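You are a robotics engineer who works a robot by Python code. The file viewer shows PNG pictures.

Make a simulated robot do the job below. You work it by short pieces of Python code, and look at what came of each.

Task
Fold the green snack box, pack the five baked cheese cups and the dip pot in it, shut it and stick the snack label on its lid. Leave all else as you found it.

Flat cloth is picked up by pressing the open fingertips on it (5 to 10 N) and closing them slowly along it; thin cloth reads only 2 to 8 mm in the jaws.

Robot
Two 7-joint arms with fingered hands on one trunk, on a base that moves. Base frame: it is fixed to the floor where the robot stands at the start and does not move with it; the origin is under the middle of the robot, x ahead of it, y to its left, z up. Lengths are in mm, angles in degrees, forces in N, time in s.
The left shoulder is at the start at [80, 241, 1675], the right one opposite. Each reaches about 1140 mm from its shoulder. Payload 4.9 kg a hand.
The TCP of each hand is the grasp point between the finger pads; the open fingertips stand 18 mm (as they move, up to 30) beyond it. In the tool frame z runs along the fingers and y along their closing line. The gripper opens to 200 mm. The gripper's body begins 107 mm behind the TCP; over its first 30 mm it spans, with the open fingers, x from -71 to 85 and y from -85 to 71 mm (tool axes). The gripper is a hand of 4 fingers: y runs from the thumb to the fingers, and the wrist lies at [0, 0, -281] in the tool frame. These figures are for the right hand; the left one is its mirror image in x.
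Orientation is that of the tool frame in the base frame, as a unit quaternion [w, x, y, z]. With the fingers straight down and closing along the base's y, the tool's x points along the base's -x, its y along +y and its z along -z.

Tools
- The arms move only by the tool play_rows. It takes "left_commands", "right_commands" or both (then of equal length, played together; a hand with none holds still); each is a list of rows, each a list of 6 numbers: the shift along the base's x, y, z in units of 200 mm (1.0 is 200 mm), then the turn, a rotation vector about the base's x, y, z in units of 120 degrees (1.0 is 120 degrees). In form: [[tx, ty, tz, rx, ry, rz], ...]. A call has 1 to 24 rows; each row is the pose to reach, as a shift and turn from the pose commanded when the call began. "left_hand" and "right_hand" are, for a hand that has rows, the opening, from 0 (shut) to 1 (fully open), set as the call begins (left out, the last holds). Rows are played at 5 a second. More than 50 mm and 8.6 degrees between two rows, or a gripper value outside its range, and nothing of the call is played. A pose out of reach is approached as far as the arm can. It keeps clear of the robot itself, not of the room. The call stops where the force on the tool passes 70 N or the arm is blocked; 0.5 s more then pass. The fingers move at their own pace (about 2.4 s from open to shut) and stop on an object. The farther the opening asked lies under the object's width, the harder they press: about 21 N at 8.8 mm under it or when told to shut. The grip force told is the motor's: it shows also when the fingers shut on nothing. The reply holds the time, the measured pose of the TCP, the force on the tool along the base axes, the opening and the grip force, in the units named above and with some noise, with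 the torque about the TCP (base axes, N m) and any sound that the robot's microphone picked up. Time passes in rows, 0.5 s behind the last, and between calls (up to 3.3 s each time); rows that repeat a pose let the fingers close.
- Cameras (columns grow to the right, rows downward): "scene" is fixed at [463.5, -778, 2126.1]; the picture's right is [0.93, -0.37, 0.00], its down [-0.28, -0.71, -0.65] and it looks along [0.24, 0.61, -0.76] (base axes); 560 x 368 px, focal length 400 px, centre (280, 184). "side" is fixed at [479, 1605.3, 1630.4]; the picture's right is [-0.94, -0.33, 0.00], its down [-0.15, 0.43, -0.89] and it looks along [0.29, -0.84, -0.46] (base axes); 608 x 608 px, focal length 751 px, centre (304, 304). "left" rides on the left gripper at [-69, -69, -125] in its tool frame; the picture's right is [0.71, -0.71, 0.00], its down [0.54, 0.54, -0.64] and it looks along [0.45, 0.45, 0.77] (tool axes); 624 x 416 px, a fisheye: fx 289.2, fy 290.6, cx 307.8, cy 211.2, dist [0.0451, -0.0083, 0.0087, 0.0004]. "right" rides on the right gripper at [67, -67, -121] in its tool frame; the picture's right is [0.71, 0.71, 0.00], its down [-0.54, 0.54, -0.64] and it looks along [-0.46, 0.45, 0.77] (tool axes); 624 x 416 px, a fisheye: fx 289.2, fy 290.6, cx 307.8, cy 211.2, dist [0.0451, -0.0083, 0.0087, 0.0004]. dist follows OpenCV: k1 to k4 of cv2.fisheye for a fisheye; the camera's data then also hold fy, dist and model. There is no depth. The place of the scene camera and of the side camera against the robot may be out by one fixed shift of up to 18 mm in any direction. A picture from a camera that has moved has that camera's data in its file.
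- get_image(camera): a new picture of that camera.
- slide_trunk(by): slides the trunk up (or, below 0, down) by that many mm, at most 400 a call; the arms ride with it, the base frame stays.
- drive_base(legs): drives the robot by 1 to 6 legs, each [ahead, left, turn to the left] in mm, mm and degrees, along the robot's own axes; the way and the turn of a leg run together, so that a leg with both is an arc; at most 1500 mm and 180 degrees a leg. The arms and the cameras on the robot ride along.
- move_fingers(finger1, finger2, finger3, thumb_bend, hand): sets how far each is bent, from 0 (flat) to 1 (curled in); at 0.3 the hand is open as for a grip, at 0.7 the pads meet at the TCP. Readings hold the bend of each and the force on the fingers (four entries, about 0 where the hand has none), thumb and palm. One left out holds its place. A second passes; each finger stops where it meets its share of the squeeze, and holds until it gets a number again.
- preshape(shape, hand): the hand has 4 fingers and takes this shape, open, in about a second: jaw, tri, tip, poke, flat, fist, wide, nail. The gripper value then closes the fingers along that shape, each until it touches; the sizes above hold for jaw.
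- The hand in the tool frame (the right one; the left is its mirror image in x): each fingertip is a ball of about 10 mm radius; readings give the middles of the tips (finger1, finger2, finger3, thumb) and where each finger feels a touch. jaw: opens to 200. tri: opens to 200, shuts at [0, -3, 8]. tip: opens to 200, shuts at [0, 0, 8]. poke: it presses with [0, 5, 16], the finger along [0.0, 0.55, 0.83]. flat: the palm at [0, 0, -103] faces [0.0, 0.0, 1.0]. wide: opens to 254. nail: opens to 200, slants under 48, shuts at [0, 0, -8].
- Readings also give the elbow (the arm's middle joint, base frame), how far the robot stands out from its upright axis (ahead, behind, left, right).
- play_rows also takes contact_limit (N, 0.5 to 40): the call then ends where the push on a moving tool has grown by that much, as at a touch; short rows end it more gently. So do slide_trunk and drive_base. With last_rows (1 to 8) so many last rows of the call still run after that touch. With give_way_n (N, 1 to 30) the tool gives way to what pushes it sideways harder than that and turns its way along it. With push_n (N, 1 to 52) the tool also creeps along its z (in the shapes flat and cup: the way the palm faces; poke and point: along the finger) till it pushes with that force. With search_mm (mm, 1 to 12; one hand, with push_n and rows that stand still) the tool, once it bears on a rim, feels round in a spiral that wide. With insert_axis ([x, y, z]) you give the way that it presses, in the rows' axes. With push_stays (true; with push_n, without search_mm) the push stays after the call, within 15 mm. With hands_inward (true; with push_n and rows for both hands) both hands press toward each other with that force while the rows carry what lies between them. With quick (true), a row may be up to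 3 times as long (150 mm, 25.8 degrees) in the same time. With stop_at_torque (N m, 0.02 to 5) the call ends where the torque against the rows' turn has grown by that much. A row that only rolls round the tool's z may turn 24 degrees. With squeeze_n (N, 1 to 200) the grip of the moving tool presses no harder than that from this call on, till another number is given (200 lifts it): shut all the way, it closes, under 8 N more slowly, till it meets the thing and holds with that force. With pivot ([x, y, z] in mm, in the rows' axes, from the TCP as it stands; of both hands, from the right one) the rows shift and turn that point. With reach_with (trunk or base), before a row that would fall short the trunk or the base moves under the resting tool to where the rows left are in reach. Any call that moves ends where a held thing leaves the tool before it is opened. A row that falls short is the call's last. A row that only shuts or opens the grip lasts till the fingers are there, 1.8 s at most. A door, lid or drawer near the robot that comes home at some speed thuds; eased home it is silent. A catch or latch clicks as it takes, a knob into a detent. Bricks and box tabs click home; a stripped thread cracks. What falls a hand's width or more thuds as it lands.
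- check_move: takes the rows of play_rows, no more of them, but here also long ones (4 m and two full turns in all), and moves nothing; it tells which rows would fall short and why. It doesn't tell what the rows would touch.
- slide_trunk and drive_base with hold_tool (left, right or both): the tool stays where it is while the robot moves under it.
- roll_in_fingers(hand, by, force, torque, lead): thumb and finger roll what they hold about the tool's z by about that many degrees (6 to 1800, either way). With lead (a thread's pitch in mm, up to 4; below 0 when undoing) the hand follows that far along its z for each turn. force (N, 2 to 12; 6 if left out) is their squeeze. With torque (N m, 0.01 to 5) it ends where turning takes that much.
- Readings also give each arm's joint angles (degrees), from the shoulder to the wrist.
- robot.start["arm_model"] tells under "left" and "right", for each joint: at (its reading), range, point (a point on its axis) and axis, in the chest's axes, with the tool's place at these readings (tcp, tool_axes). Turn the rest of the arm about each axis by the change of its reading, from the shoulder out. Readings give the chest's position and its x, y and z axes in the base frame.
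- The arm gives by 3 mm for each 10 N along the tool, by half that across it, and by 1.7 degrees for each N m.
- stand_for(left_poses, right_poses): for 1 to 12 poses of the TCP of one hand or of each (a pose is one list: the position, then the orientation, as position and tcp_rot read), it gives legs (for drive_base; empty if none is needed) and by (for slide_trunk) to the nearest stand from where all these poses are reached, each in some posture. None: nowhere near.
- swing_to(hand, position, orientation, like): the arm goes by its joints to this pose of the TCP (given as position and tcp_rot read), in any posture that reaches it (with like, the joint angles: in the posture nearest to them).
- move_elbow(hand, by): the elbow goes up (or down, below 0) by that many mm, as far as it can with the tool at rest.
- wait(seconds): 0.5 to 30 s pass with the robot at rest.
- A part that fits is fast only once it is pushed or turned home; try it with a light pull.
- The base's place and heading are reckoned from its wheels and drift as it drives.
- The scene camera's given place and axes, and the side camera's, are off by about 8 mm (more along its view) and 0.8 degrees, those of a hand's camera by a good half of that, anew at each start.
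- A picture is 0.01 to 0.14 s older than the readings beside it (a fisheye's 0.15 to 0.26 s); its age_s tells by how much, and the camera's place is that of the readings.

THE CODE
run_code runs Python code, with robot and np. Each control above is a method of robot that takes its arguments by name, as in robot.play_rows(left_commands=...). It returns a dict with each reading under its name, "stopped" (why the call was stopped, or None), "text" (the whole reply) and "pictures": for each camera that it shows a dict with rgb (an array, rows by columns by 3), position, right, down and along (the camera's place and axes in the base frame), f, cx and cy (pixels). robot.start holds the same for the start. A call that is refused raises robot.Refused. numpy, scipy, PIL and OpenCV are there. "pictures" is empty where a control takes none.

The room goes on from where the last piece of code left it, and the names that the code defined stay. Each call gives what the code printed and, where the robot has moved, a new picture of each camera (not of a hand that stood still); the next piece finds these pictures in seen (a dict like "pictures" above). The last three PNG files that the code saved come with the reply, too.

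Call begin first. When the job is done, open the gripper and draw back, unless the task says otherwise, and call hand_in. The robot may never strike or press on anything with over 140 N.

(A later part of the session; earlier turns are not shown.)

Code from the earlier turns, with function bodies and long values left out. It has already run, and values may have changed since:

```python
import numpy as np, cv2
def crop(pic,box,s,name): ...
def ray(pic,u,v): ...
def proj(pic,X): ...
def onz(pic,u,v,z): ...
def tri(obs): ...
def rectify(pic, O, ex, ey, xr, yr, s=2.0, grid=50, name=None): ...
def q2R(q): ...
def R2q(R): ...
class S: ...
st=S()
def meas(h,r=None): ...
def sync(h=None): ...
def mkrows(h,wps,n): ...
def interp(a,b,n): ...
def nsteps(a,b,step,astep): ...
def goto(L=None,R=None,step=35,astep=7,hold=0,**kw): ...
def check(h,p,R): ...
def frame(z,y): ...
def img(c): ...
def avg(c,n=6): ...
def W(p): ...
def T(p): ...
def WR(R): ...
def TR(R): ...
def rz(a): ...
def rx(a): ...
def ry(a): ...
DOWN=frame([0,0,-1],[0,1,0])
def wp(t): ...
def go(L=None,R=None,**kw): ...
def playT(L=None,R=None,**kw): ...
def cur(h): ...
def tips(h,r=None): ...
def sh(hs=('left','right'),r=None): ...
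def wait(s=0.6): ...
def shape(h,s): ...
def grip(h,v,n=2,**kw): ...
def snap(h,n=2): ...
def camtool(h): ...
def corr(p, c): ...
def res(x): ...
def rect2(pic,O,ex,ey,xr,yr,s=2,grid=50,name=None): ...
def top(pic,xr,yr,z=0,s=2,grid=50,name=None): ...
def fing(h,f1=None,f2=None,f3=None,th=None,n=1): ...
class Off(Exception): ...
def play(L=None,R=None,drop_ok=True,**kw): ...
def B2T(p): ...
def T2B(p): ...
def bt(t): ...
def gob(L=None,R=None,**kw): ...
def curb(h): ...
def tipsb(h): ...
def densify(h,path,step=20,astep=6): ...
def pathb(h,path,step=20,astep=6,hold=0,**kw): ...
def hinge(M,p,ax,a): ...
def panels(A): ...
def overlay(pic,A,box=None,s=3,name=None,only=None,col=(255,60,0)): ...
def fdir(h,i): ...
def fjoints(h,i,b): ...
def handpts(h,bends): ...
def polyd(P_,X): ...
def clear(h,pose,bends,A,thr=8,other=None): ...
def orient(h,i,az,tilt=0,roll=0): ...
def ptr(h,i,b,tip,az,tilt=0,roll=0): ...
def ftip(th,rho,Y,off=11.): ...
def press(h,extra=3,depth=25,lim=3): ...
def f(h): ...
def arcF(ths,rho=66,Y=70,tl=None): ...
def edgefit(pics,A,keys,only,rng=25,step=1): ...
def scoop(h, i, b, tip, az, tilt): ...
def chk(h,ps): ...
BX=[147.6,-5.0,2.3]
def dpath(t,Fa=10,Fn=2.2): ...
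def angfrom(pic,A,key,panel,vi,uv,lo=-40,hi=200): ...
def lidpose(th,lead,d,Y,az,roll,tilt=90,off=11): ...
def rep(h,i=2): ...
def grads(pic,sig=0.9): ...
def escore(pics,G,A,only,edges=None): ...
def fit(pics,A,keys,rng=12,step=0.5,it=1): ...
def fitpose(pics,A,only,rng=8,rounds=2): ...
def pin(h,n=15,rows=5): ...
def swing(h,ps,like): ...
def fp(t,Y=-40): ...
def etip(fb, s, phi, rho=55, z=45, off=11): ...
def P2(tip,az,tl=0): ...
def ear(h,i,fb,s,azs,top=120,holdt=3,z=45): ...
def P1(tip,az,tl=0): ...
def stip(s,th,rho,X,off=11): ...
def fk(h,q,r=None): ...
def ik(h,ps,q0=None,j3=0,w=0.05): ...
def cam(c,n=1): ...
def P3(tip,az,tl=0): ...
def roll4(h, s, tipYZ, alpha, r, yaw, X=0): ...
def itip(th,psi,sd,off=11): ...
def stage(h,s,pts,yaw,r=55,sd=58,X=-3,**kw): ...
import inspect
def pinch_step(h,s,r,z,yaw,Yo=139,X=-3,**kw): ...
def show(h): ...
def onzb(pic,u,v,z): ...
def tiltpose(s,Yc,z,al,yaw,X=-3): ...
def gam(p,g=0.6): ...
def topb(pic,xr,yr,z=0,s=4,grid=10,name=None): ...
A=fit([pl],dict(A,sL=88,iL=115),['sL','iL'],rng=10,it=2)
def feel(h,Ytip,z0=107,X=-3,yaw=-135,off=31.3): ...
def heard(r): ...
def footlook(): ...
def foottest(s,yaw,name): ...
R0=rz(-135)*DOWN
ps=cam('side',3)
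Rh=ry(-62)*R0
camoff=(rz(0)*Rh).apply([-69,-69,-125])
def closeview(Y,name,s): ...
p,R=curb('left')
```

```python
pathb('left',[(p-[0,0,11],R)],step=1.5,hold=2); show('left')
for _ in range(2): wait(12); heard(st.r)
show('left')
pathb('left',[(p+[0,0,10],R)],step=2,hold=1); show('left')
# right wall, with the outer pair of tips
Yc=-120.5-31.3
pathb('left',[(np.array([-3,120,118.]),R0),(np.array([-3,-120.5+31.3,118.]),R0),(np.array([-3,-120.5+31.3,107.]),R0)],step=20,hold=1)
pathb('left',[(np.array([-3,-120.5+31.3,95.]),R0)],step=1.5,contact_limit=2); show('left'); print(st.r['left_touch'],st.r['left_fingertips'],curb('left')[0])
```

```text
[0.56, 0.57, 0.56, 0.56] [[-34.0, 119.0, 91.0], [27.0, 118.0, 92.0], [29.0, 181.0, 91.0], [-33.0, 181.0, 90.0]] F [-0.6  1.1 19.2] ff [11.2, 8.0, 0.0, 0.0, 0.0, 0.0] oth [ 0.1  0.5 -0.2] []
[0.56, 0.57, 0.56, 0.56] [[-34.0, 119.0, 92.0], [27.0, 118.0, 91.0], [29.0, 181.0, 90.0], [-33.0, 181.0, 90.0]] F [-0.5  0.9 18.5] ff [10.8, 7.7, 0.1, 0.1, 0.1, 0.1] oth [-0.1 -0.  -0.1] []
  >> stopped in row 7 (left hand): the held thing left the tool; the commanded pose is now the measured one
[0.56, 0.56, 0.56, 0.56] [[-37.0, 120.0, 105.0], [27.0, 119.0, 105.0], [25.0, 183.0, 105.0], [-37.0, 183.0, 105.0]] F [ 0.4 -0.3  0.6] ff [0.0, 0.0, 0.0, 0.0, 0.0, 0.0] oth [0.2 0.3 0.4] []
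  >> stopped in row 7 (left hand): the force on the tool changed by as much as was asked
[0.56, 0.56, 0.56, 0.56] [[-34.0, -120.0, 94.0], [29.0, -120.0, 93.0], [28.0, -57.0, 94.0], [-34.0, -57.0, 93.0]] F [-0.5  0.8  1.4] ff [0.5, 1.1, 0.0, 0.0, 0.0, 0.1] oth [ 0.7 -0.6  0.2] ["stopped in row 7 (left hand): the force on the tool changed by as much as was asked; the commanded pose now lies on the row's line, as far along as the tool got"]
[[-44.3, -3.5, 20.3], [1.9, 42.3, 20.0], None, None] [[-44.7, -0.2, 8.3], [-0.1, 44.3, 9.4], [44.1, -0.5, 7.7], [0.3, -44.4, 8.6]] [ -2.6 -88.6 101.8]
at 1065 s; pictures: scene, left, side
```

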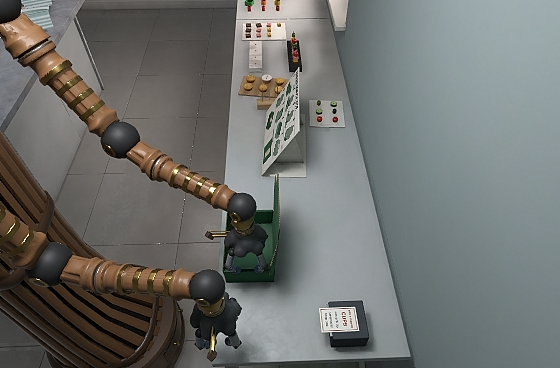

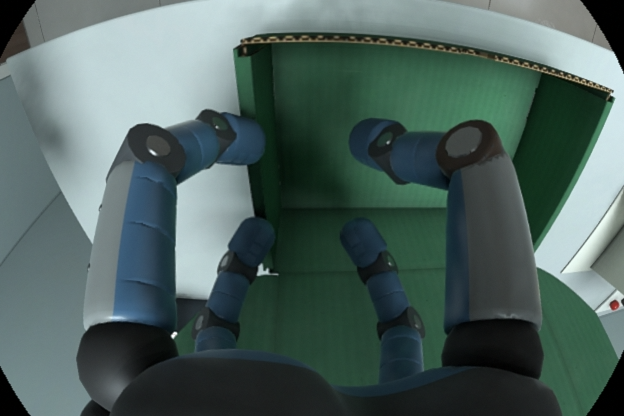

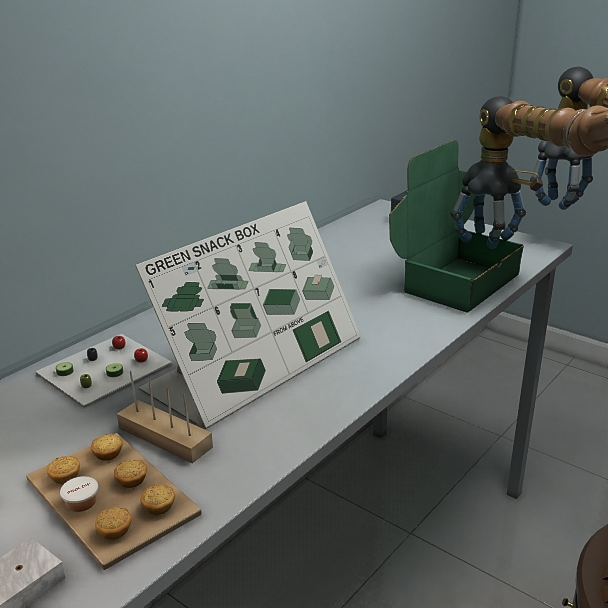

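```python
p,R=curb('left')
pathb('left',[(p+[0,0.7,-10],R)],step=1.5,hold=2); show('left')
for _ in range(2): wait(10); heard(st.r)
pathb('left',[(p+[0,0,10],R)],step=2,hold=1); show('left')
pathb('left',[(np.array([-3,-80,118.]),R0),(np.array([-3,151.,118.]),R0),(np.array([-3,151,107.]),R0)],step=20,hold=1)
pathb('left',[(np.array([-3,151,95.]),R0)],step=1.5,contact_limit=2); p,R=curb('left'); print(p)
pathb('left',[(p+[0,0,-9],R)],step=1.5,hold=2); show('left'); wait(2); heard(st.r)
pathb('left',[(p+[0,0,12],R)],step=2,hold=1); show('left')
```

```text
[0.57, 0.56, 0.56, 0.56] [[-34.0, -121.0, 91.0], [31.0, -122.0, 91.0], [28.0, -59.0, 89.0], [-34.0, -59.0, 89.0]] F [-2.1 -0.6 15.1] ff [8.5, 6.7, 0.1, 0.1, 0.0, 0.0] oth [-0.5  0.   0. ] []
  >> stopped in row 6 (left hand): the held thing left the tool; the commanded pose is now the measured one
[0.56, 0.56, 0.56, 0.56] [[-33.0, -118.0, 103.0], [30.0, -119.0, 104.0], [29.0, -56.0, 104.0], [-33.0, -56.0, 103.0]] F [ 0.1  0.4 -0.3] ff [0.0, 0.0, 0.0, 0.1, 0.0, 0.0] oth [1.  0.9 0.1] []
  >> stopped in row 6 (left hand): the force on the tool changed by as much as was asked
[ -3.  151.9 101.4]
[0.56, 0.56, 0.56, 0.56] [[-33.0, 118.0, 92.0], [29.0, 117.0, 92.0], [29.0, 181.0, 91.0], [-33.0, 181.0, 90.0]] F [-2.9 -0.6 16.5] ff [9.6, 6.1, 0.0, 0.0, 0.0, 0.0] oth [ 0.1  0.1 -0.1] []
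  >> stopped in row 6 (left hand): the held thing left the tool; the commanded pose is now the measured one
[0.56, 0.56, 0.56, 0.56] [[-33.0, 121.0, 106.0], [31.0, 121.0, 105.0], [29.0, 183.0, 105.0], [-33.0, 183.0, 104.0]] F [-0.5  0.   0.2] ff [0.1, 0.0, 0.0, 0.1, 0.1, 0.0] oth [-0.5  0.7  0.6] []
at 1104 s; pictures: scene, left, side
```

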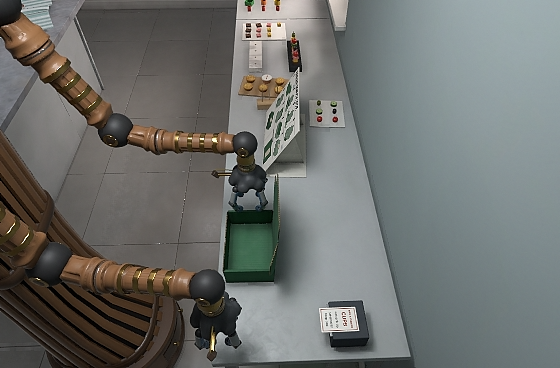

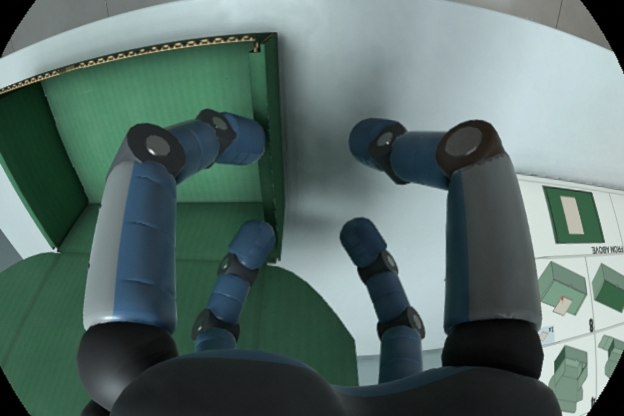

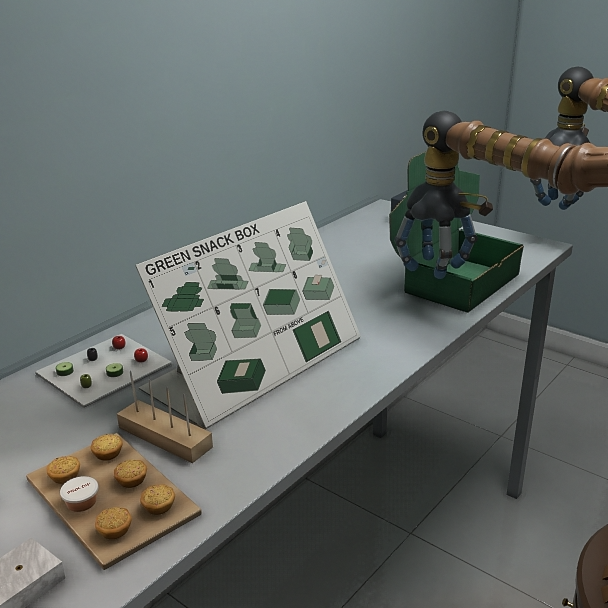

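```python
pathb('left',[(np.array([-3,140,125.]),R0)],step=20,hold=1); grip('left',0.2,3)
pL=closeview(122,'a.png',1)
pR=closeview(-122,'b.png',-1)
```

```text
at 1112 s; pictures: scene, left, side, a.png, b.png
```

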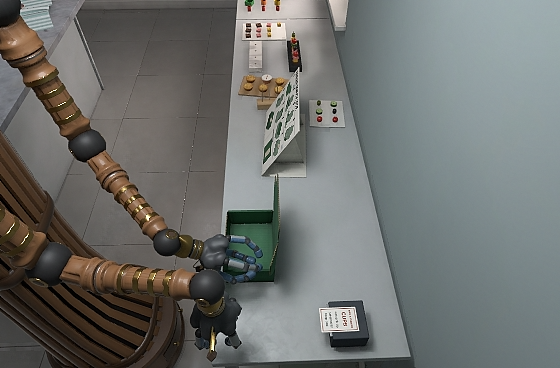

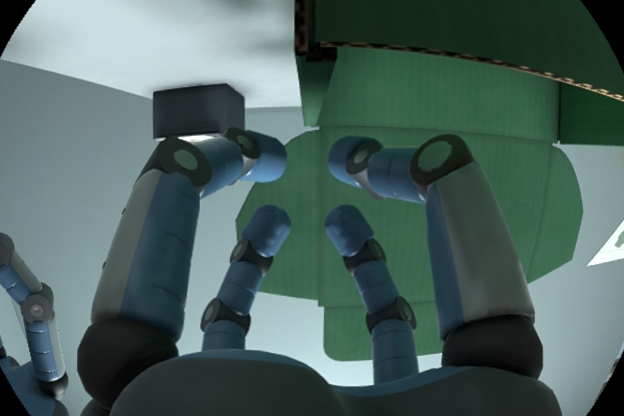

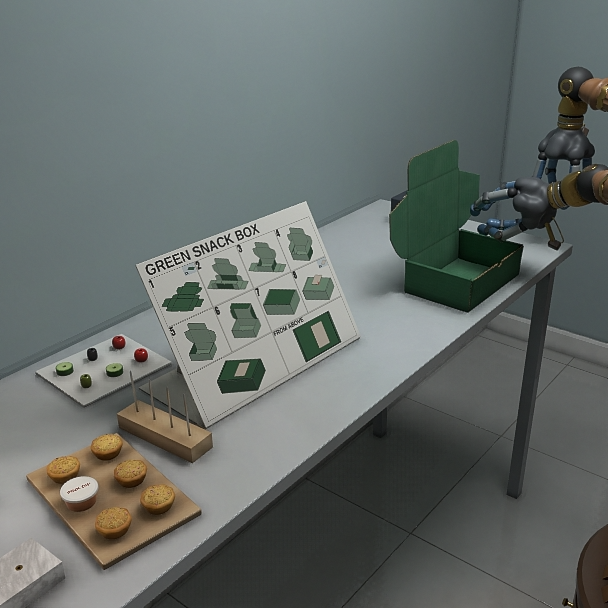

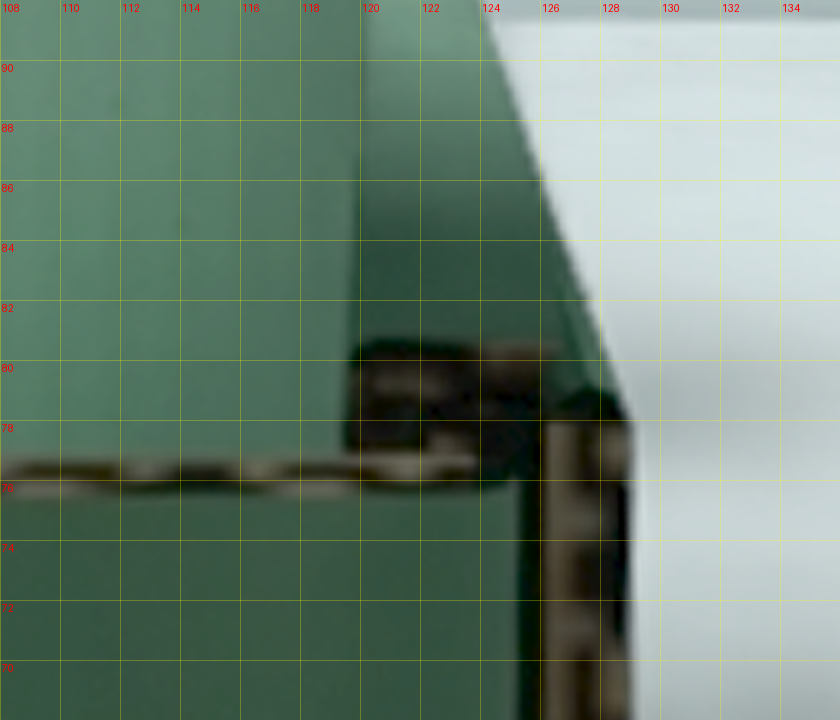

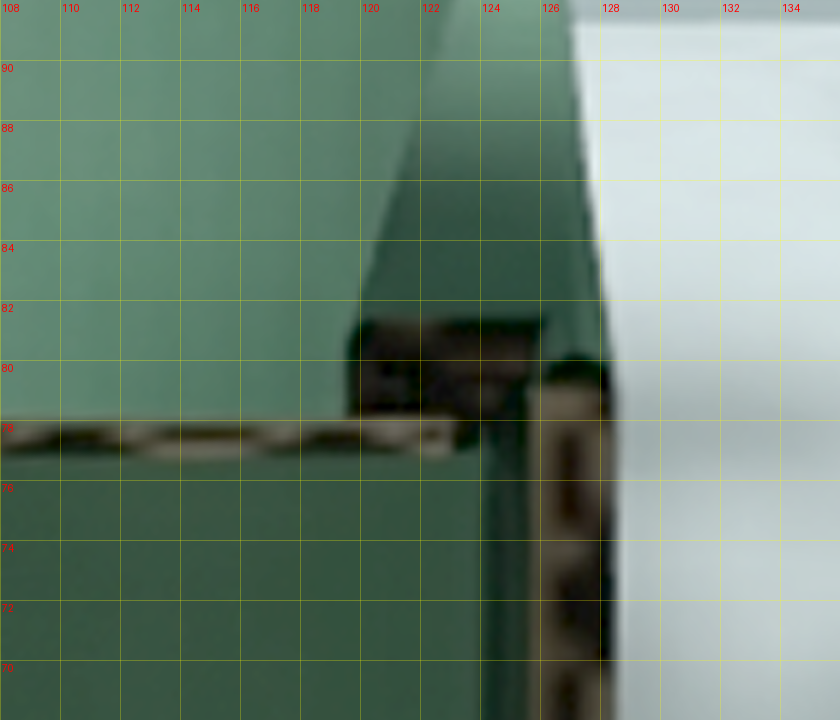

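```python
BX[1]=-56.3
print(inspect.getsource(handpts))
P_,Rr,N=handpts('left',[.3+(110-38)/250]*4)
for p_,r_,n_ in zip(P_,Rr,N):
    if n_.startswith('f2'): print(n_,np.round(p_),r_,end=' | ')
print()
for Rw,p in [(ry(-35)*rz(-45)*DOWN,(-330,-370,80)),(ry(-45)*rz(-45)*DOWN,(-330,-380,60)),(ry(-20)*rz(-45)*DOWN,(-350,-380,0))]:
    print(ik('right',(np.array(p,float),Rw),q0=[0,10,0,90,0,-50,-40]))
print(st.r['right_joint angles'],cur('right')[0]); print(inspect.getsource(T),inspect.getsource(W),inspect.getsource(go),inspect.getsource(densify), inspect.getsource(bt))
```

```text
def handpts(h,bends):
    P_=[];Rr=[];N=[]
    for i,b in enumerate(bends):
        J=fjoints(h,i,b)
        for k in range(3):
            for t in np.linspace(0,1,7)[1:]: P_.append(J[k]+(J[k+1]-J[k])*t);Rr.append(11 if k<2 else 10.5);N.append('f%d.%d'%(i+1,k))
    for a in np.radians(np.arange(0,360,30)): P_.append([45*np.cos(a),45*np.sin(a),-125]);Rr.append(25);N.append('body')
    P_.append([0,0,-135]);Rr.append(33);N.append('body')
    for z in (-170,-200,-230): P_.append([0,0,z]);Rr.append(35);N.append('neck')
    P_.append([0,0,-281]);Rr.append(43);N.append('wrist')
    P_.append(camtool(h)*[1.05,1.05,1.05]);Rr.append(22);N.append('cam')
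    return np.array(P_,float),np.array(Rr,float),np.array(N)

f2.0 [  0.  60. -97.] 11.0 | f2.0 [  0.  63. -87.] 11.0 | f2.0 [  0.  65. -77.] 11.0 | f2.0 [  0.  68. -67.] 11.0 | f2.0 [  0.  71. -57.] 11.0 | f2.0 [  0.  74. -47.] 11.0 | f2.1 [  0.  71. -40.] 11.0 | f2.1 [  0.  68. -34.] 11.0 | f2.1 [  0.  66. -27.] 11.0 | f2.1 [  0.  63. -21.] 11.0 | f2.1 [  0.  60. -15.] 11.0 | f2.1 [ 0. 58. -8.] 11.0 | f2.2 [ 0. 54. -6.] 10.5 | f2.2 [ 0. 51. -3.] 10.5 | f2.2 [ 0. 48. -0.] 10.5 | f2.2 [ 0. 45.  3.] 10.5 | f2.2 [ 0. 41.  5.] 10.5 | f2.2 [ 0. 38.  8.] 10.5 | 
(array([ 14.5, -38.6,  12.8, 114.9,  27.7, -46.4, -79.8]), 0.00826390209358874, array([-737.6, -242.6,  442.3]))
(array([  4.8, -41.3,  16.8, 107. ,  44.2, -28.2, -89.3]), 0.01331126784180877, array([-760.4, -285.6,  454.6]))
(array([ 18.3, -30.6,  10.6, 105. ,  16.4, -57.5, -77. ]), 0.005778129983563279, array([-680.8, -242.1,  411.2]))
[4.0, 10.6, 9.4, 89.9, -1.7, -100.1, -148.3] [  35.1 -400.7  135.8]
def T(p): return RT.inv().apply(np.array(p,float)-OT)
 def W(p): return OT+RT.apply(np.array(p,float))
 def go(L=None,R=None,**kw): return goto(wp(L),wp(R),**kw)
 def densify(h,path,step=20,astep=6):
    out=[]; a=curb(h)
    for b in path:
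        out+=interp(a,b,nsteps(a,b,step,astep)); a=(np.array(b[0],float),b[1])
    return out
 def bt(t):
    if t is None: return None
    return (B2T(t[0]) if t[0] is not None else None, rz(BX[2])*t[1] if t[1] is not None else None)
at 1112 s; pictures: none, as the robot has not moved
```

```python
pathb('right',[(np.array([-180,-350,130.]),ry(-15)*rz(10)*DOWN),(np.array([-340,-380,90.]),ry(-35)*rz(-45)*DOWN)],step=30,astep=8,hold=1)
pathb('left',[(np.array([-20,-40,135.]),ry(-35)*R0),(np.array([-70,200,135.]),ry(-12)*R0),(np.array([-90,420,135.]),ry(-12)*R0)],step=30,astep=8,hold=1)
def robotT():
    x,y,hd=st.r['robot x, y, heading']; p=T([x,y,0]); return np.array([p[0],p[1],hd+19.5])
def drive_to(X,Y,hd=0.3,**kw):
    c=robotT(); d=rz(-c[2]).apply([X-c[0],Y-c[1],0])
    st.r=robot.drive_base(legs=[[float(d[0]),float(d[1]),float(hd-c[2]) if abs(hd-c[2])>1 else 0.]],**kw); s_=st.r['stopped']
    extra=[l for l in st.r['text'].split('\n') if not (l.startswith(('left_','right_','time','trunk','robot x','stands','chest','left joints','right joints')))]
    wait(0.5); sync('left'); sync('right'); print('drive',s_,extra,np.round(robotT(),1))
print(robotT(), st.r['right_joint angles'],st.r['left_joint angles'])
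drive_to(-520,480); print(cur('left')[0],cur('right')[0])
```

```text
[-576.7  -51.3    0.3] [8.6, -40.9, 16.5, 116.7, 28.8, -45.9, -76.2] [10.2, 5.6, 10.9, 94.9, 3.6, -89.1, -67.3]
drive None [] [-527.7  482.     1.2]
[ 74.5 902.5 134.3] [-180.3  106.2   90.7]
at 1125 s; pictures: scene, right, left, side
```

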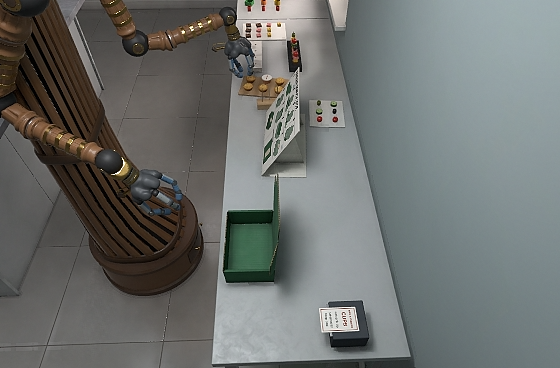

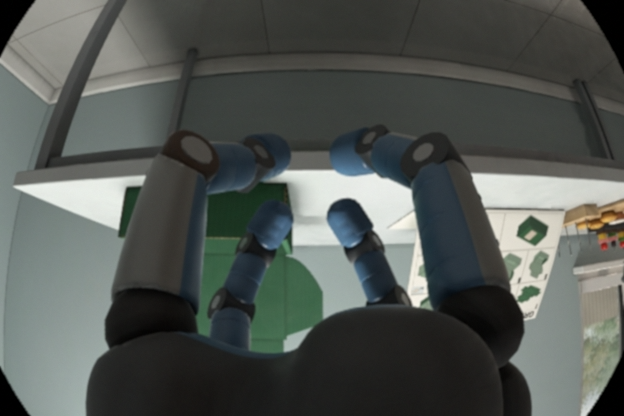

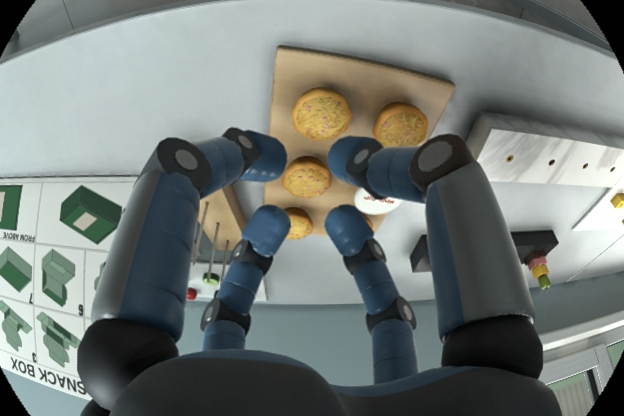

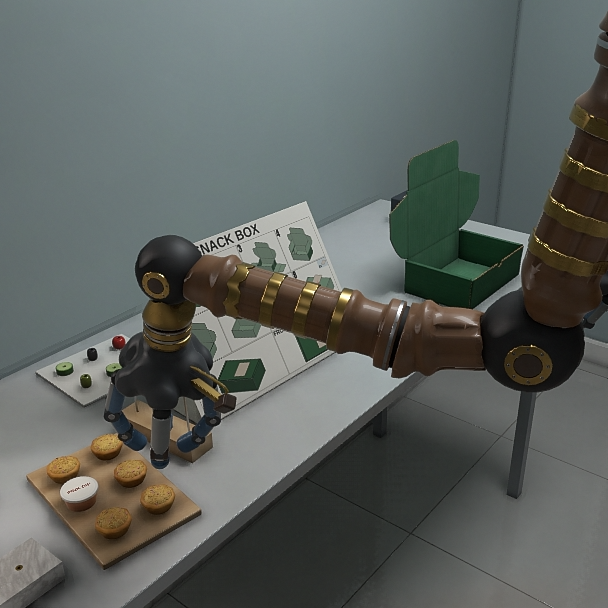

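```python
def pathT(h,path,step=20,astep=6,hold=0,**kw):
    out=[]; a=cur(h)
    for b in path:
        out+=interp(a,b,nsteps(a,b,step,astep)); a=(np.array(b[0],float),b[1])
    out+=[out[-1]]*hold
    return playT(**{h[0].upper():out},**kw)
V=[]
pathT('left',[(np.array([110,950,150.]),ry(-12)*R0)],hold=2,left_hand=0.6); wait(1); V.append(cam('left',4))
pathT('left',[(np.array([220,960,150.]),ry(-12)*R0)],hold=2); wait(0.5); V.append(cam('left',4))
pathT('left',[(np.array([60,950,110.]),ry(-40)*R0)],hold=2); wait(0.5); V.append(cam('left',4))
top(V[1],(20,380),(740,1120),z=40,s=3,grid=20,name='a.png')
crop(V[2],(120,0,520,330),3,'b.png')
crop(ps,(10,360,230,580),5,'c.png')
```

```text
at 1132 s; pictures: scene, left, side, a.png, b.png, c.png
```

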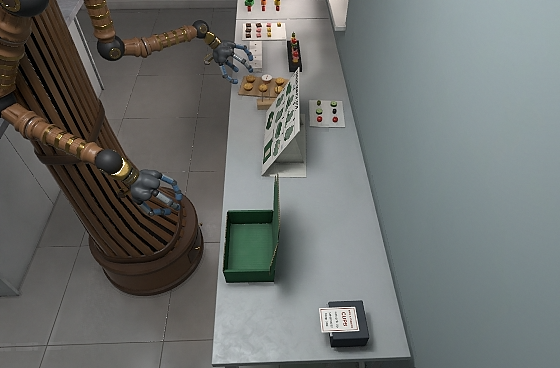

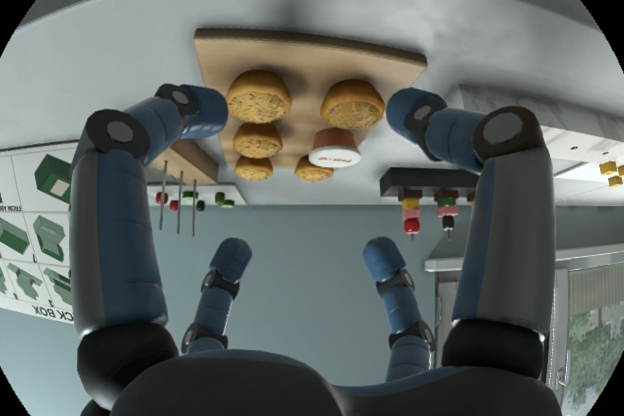

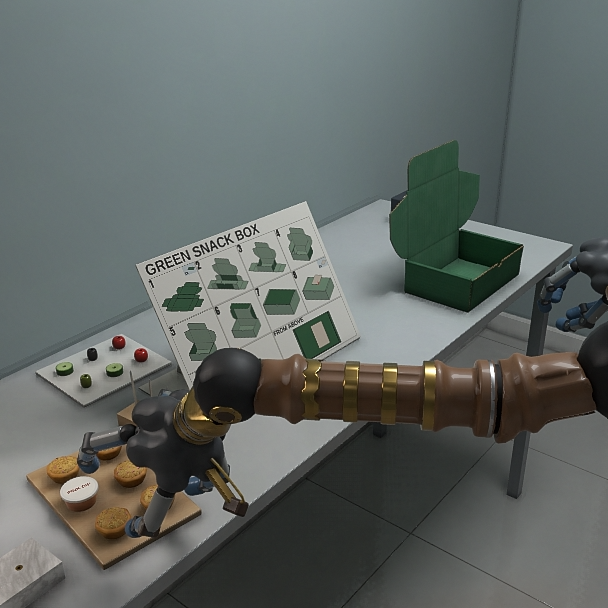

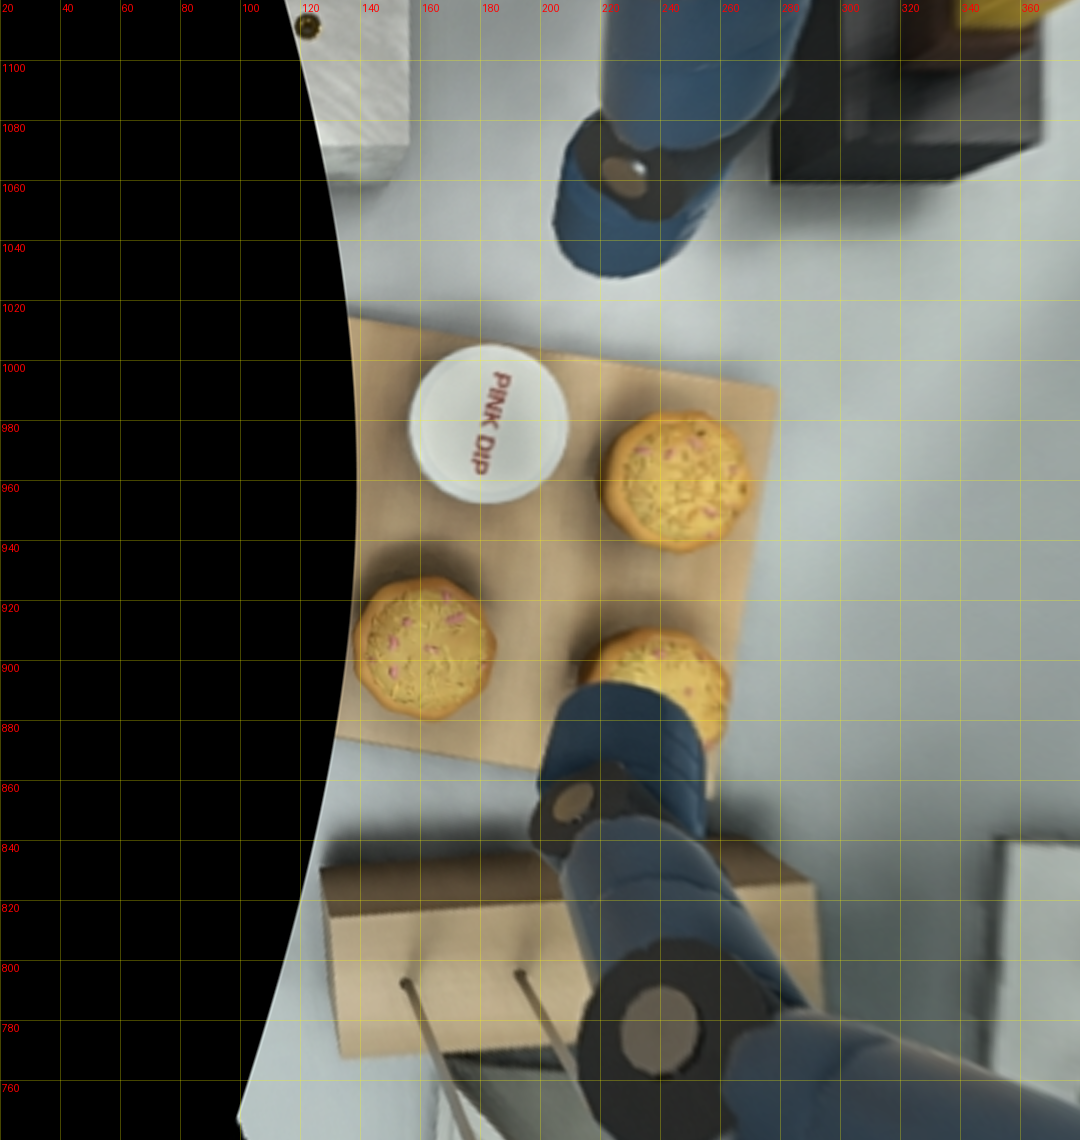

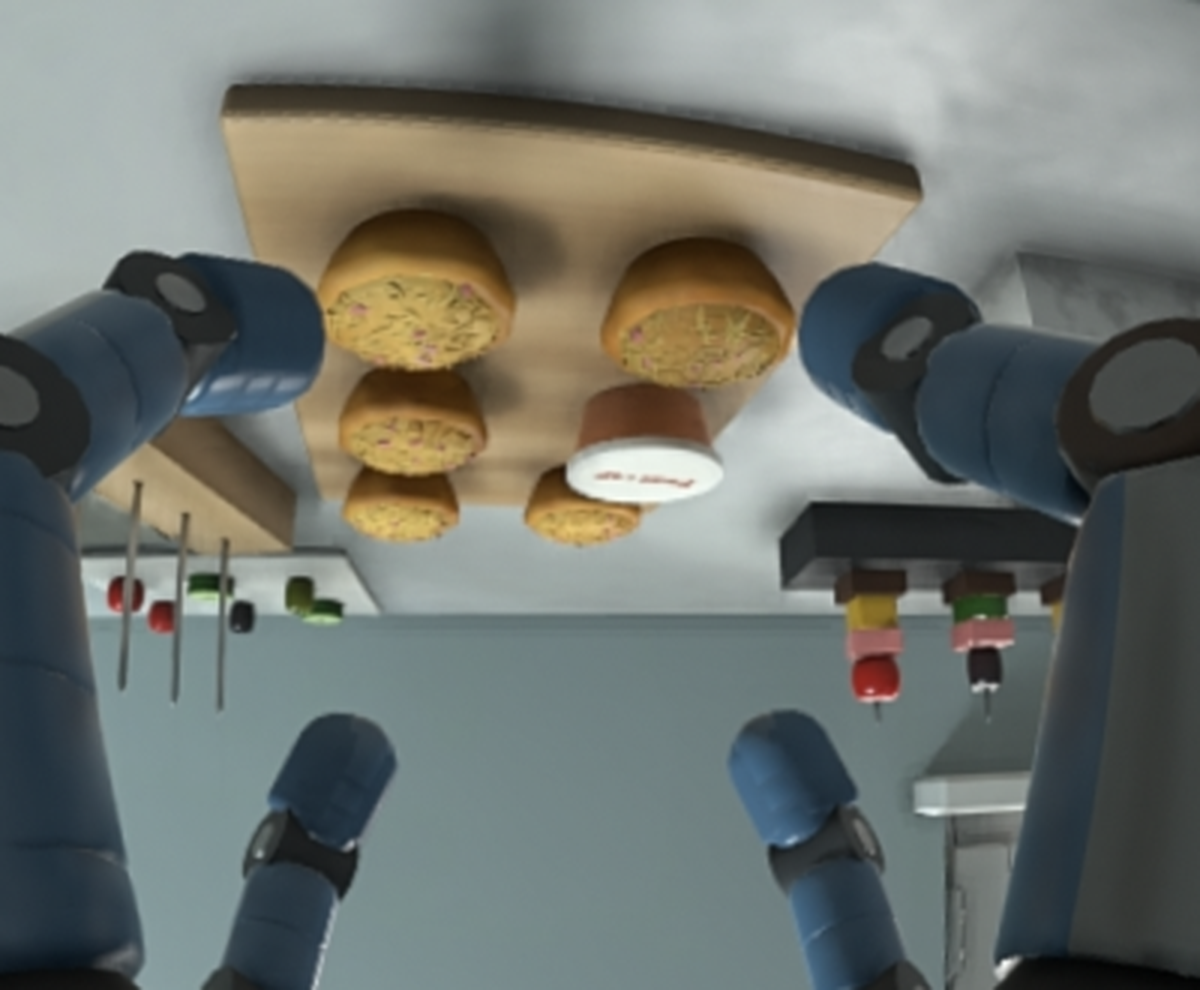

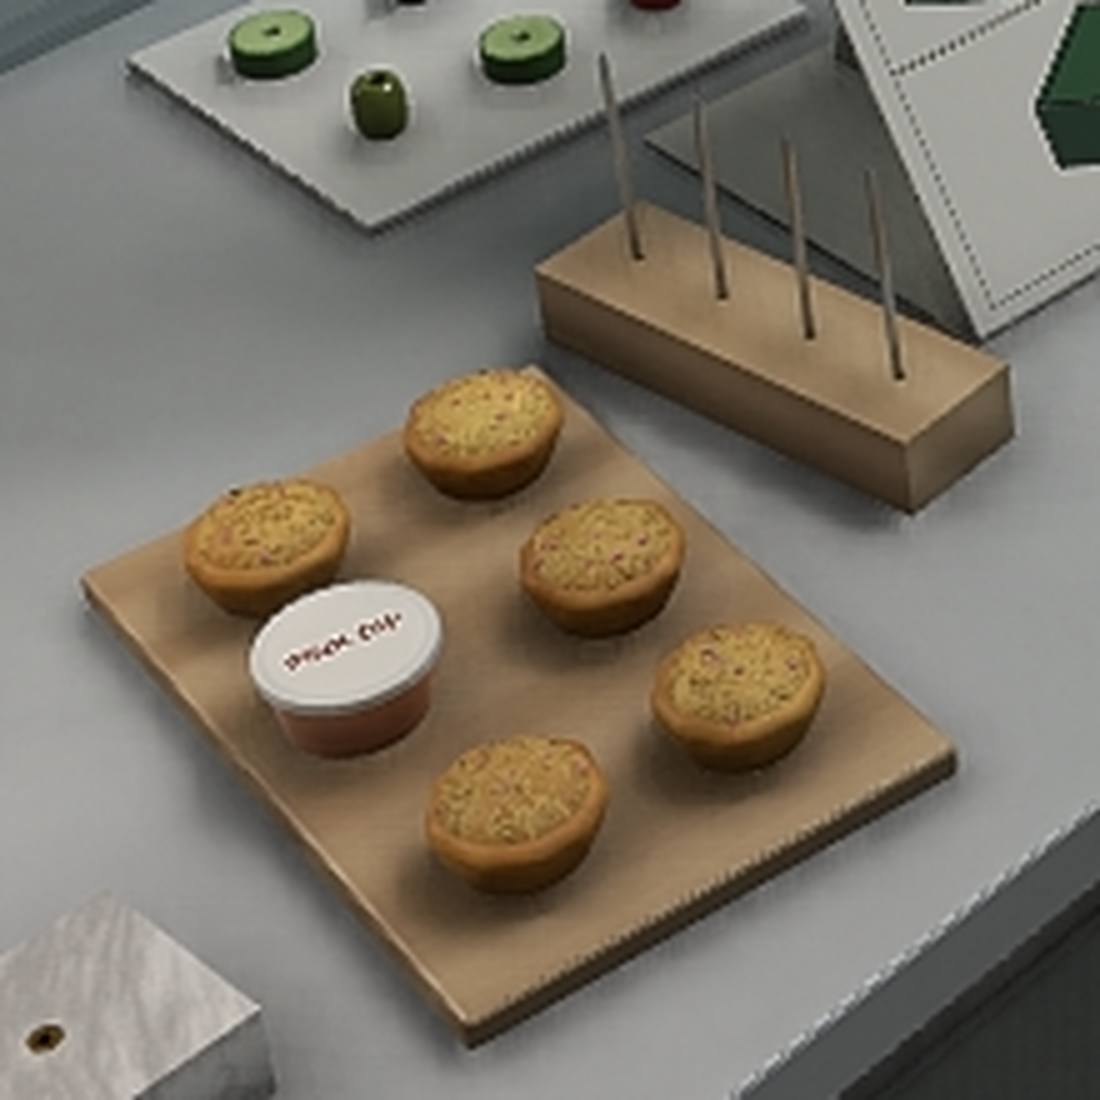

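```python
top(V[0],(30,300),(850,1050),z=32,s=4,grid=10,name='a.png')
top(V[1],(30,300),(850,1050),z=32,s=4,grid=10,name='b.png')
top(V[2],(30,300),(850,1050),z=32,s=4,grid=10,name='c.png')
for v in V: print(T(v['position']))
```

```text
[-13.3 947.3 251.6]
[ 97.3 958.3 251.7]
[-97.2 947.3 142.4]
at 1132 s; pictures: a.png, b.png, c.png
```

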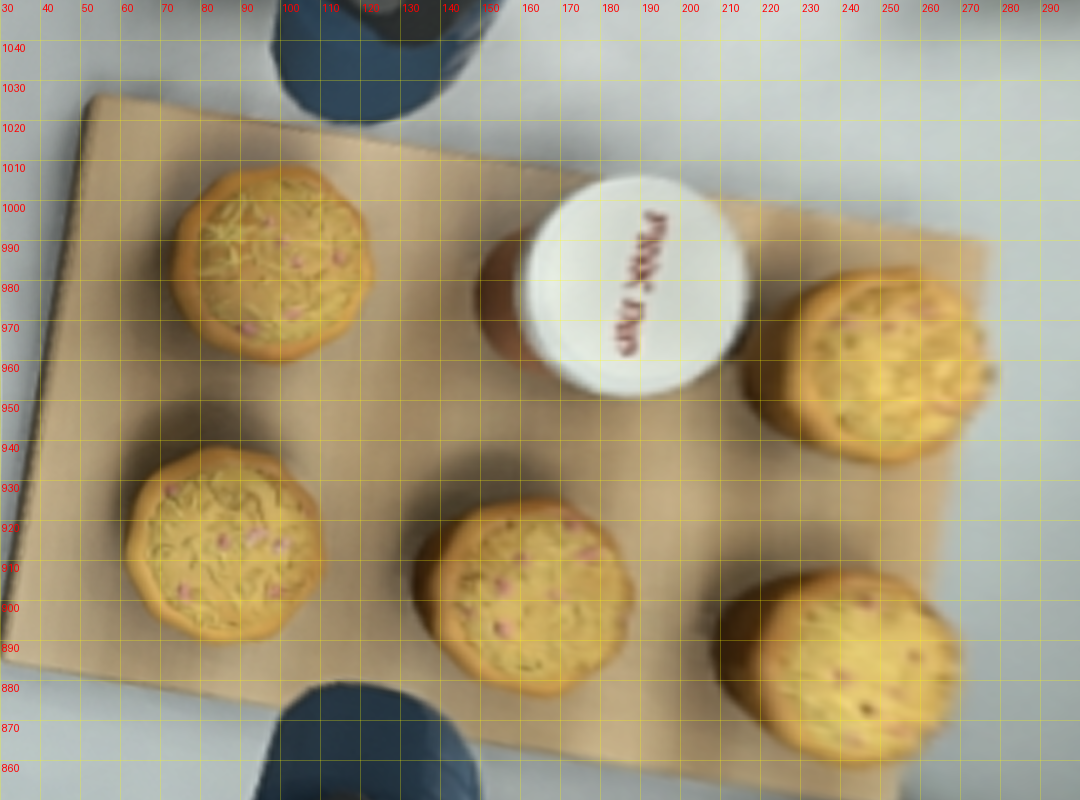

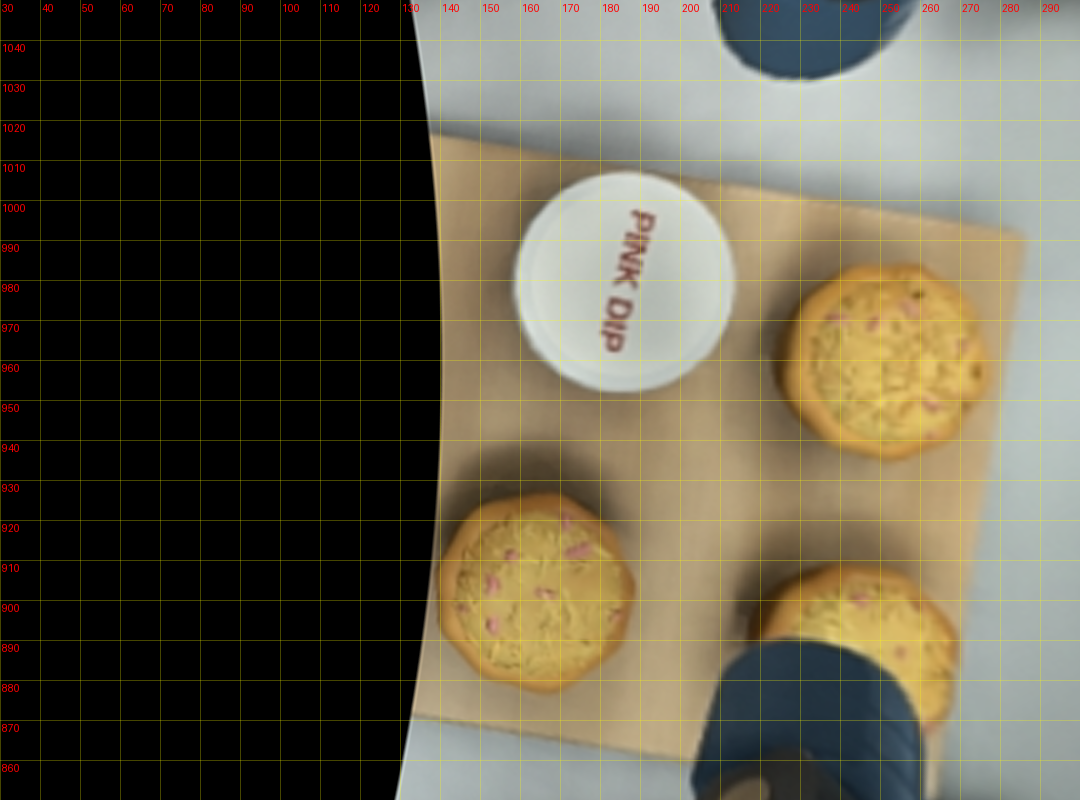

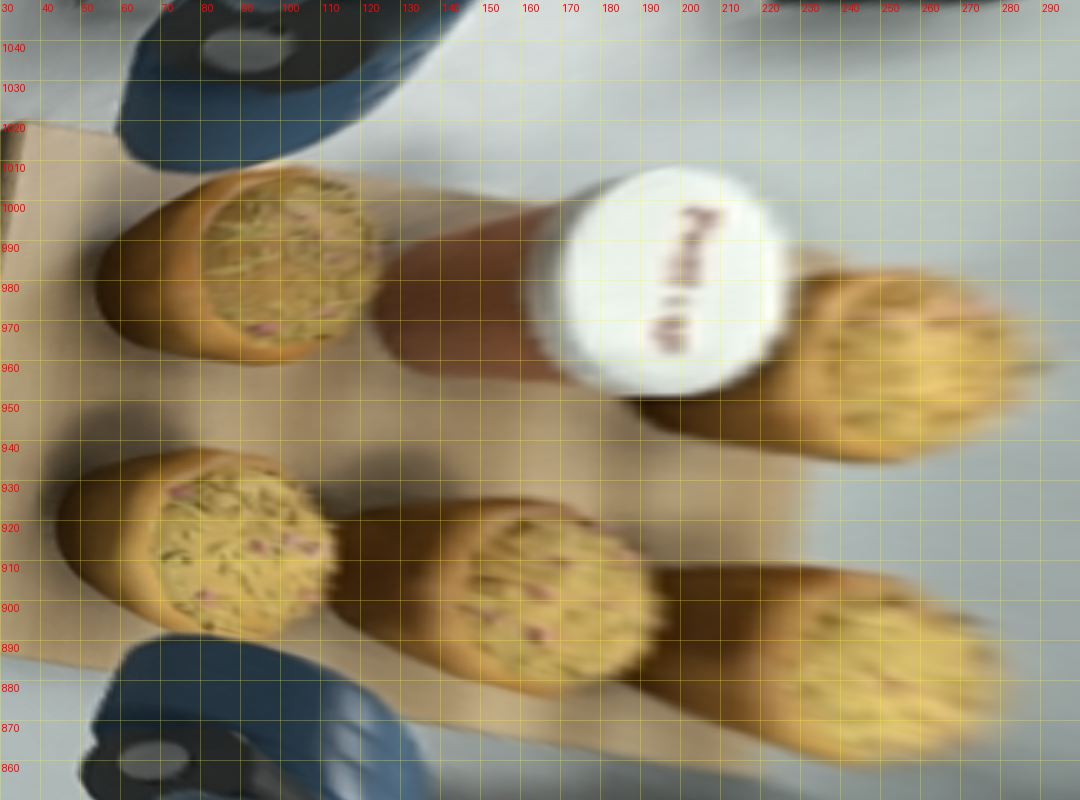

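```python
A.update(B=86,F=87,lid=0)
def placeR(tx,ty): return rx(ty)*ry(-tx)*R0     # tx: wrist to the front, ty: wrist toward -Y
PL=[((35,-58),15,-6),((35,0),15,0),((35,58),15,6),((-21,-58),0,-6),((-21,0),0,0),((-21,58),0,6)]
for (x,y),tx,ty in PL:
    print((x,y),clear('left',(np.array([x,y,29.]),placeR(tx,ty)),[.3+(110-41)/250]*4,{k:v for k,v in A.items()},5))
CUP=dict(c1=(86,913.5),c2=(98,984),c3=(163.5,901.5),c4=(252,959.5),c5=(244,883.5),pot=(183.7,978.5))
def pickR(tx,ty,yaw=-9): return rz(yaw)*placeR(tx,ty)
Rp=pickR(8,-3)
c=np.array([*CUP['c1'],36.])
pathT('left',[(c+[-10,0,75],Rp)],hold=2,left_hand=0.35); wait(0.5)
pathT('left',[(c+[0,0,40],Rp),(c,Rp)],step=8,hold=2); print(cur('left')[0],np.round(tips('left')),f('left'),st.r['left_finger forces'])
```

```text
(35, -58) f1.2-base:5 f4.2-base:-1 f2.1-B:-0 f3.1-B:-1 f2.1-lid:2 f3.0-lid:2 f1.0-iR:1 f4.2-table:0
(35, 0) f1.2-base:2 f4.2-base:2 f2.1-B:-0 f3.1-B:-0 f2.1-lid:2 f3.1-lid:2 f1.2-table:3 f4.2-table:3
(35, 58) f1.2-base:-1 f4.2-base:5 f2.1-B:-1 f3.1-B:-0 f2.0-lid:2 f3.1-lid:2 f4.0-eFL:3 f4.0-iL:1 f1.2-table:0
(-21, -58) f1.0-F:0 f4.0-F:-0 f1.0-iR:2 f2.0-iR:2
(-21, 0) f1.0-F:-0 f4.0-F:-0
(-21, 58) f1.0-F:-0 f4.0-F:0 f3.0-iL:2 f4.0-iL:2
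[ 86.  913.5  36. ] [[ 50. 888.  25.]
 [113. 879.  34.]
 [121. 941.  30.]
 [ 61. 951.  23.]] [-1.2 -0.3  4.4] [0.1, 0.0, 0.0, 0.0, 4.7, 0.0]
at 1138 s; pictures: scene, left, side
```

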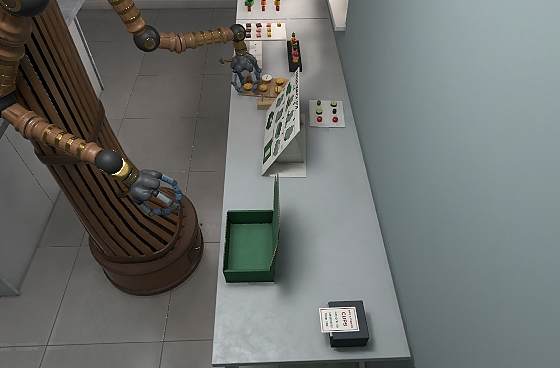

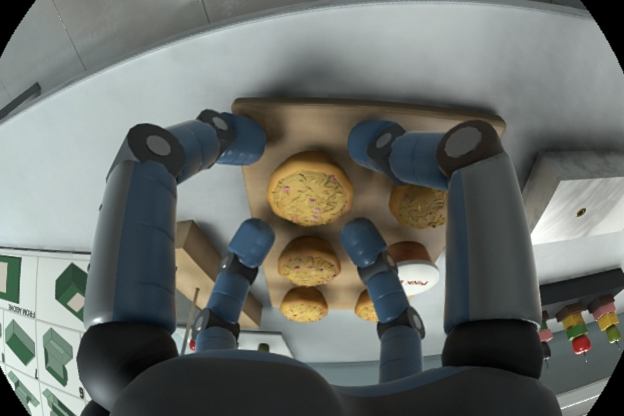

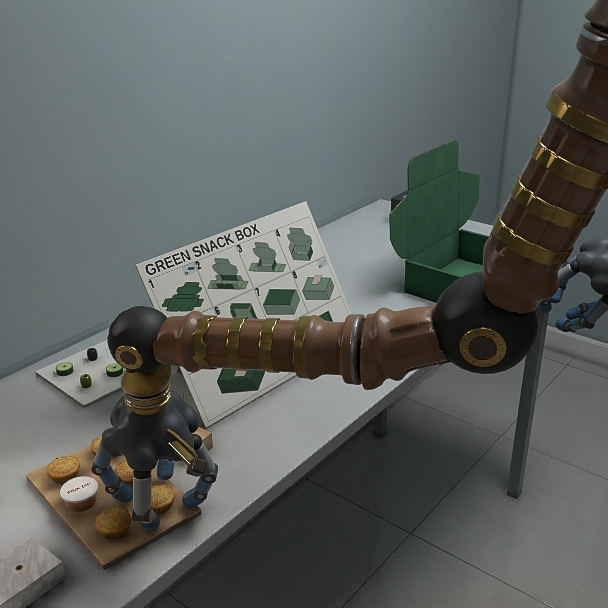

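```python
c=np.array([*CUP['c1'],39.])
pathT('left',[(c,Rp)],step=3,hold=2); print(f('left'))
grip('left',0.0,8,squeeze_n=4); print(np.round(tips('left')),f('left'),st.r['left_finger forces'],st.r['left_grip_width'],st.r['left_touch'])
pathT('left',[(c+[0,0,15],Rp)],step=4,hold=2,drop_ok=False); print(f('left'),st.r['left_finger forces'],st.r['left_grip_width'])
pathT('left',[(c+[0,0,50],Rp)],step=10,hold=2,drop_ok=False); print(f('left'),st.r['left_finger forces'],st.r['left_grip_width'])
pl=cam('left',3); crop(pl,(200,80,420,300),4,'a.png'); crop(cam('side',3),(60,380,260,580),5,'b.png')
```

```text
[-0.6  0.1  0.8]
[[ 61. 895.  29.]
 [105. 887.  35.]
 [112. 932.  32.]
 [ 68. 939.  26.]] [-0.2  0.  -0. ] [3.5, 4.3, 3.4, 0.1, 4.4, 0.1] 43.3 [[-24.6, -1.3, 6.6], [-1.5, 24.4, 9.0], [24.1, 1.0, 8.2], [1.1, -22.7, 7.1]]
[-0.5 -0.  -0.2] [3.5, 4.2, 3.4, 0.1, 4.4, 0.0] 43.3
[ 0.  -0.2 -0.1] [3.2, 4.0, 3.7, 0.1, 4.3, 0.1] 43.0
at 1144 s; pictures: scene, left, side, a.png, b.png
```

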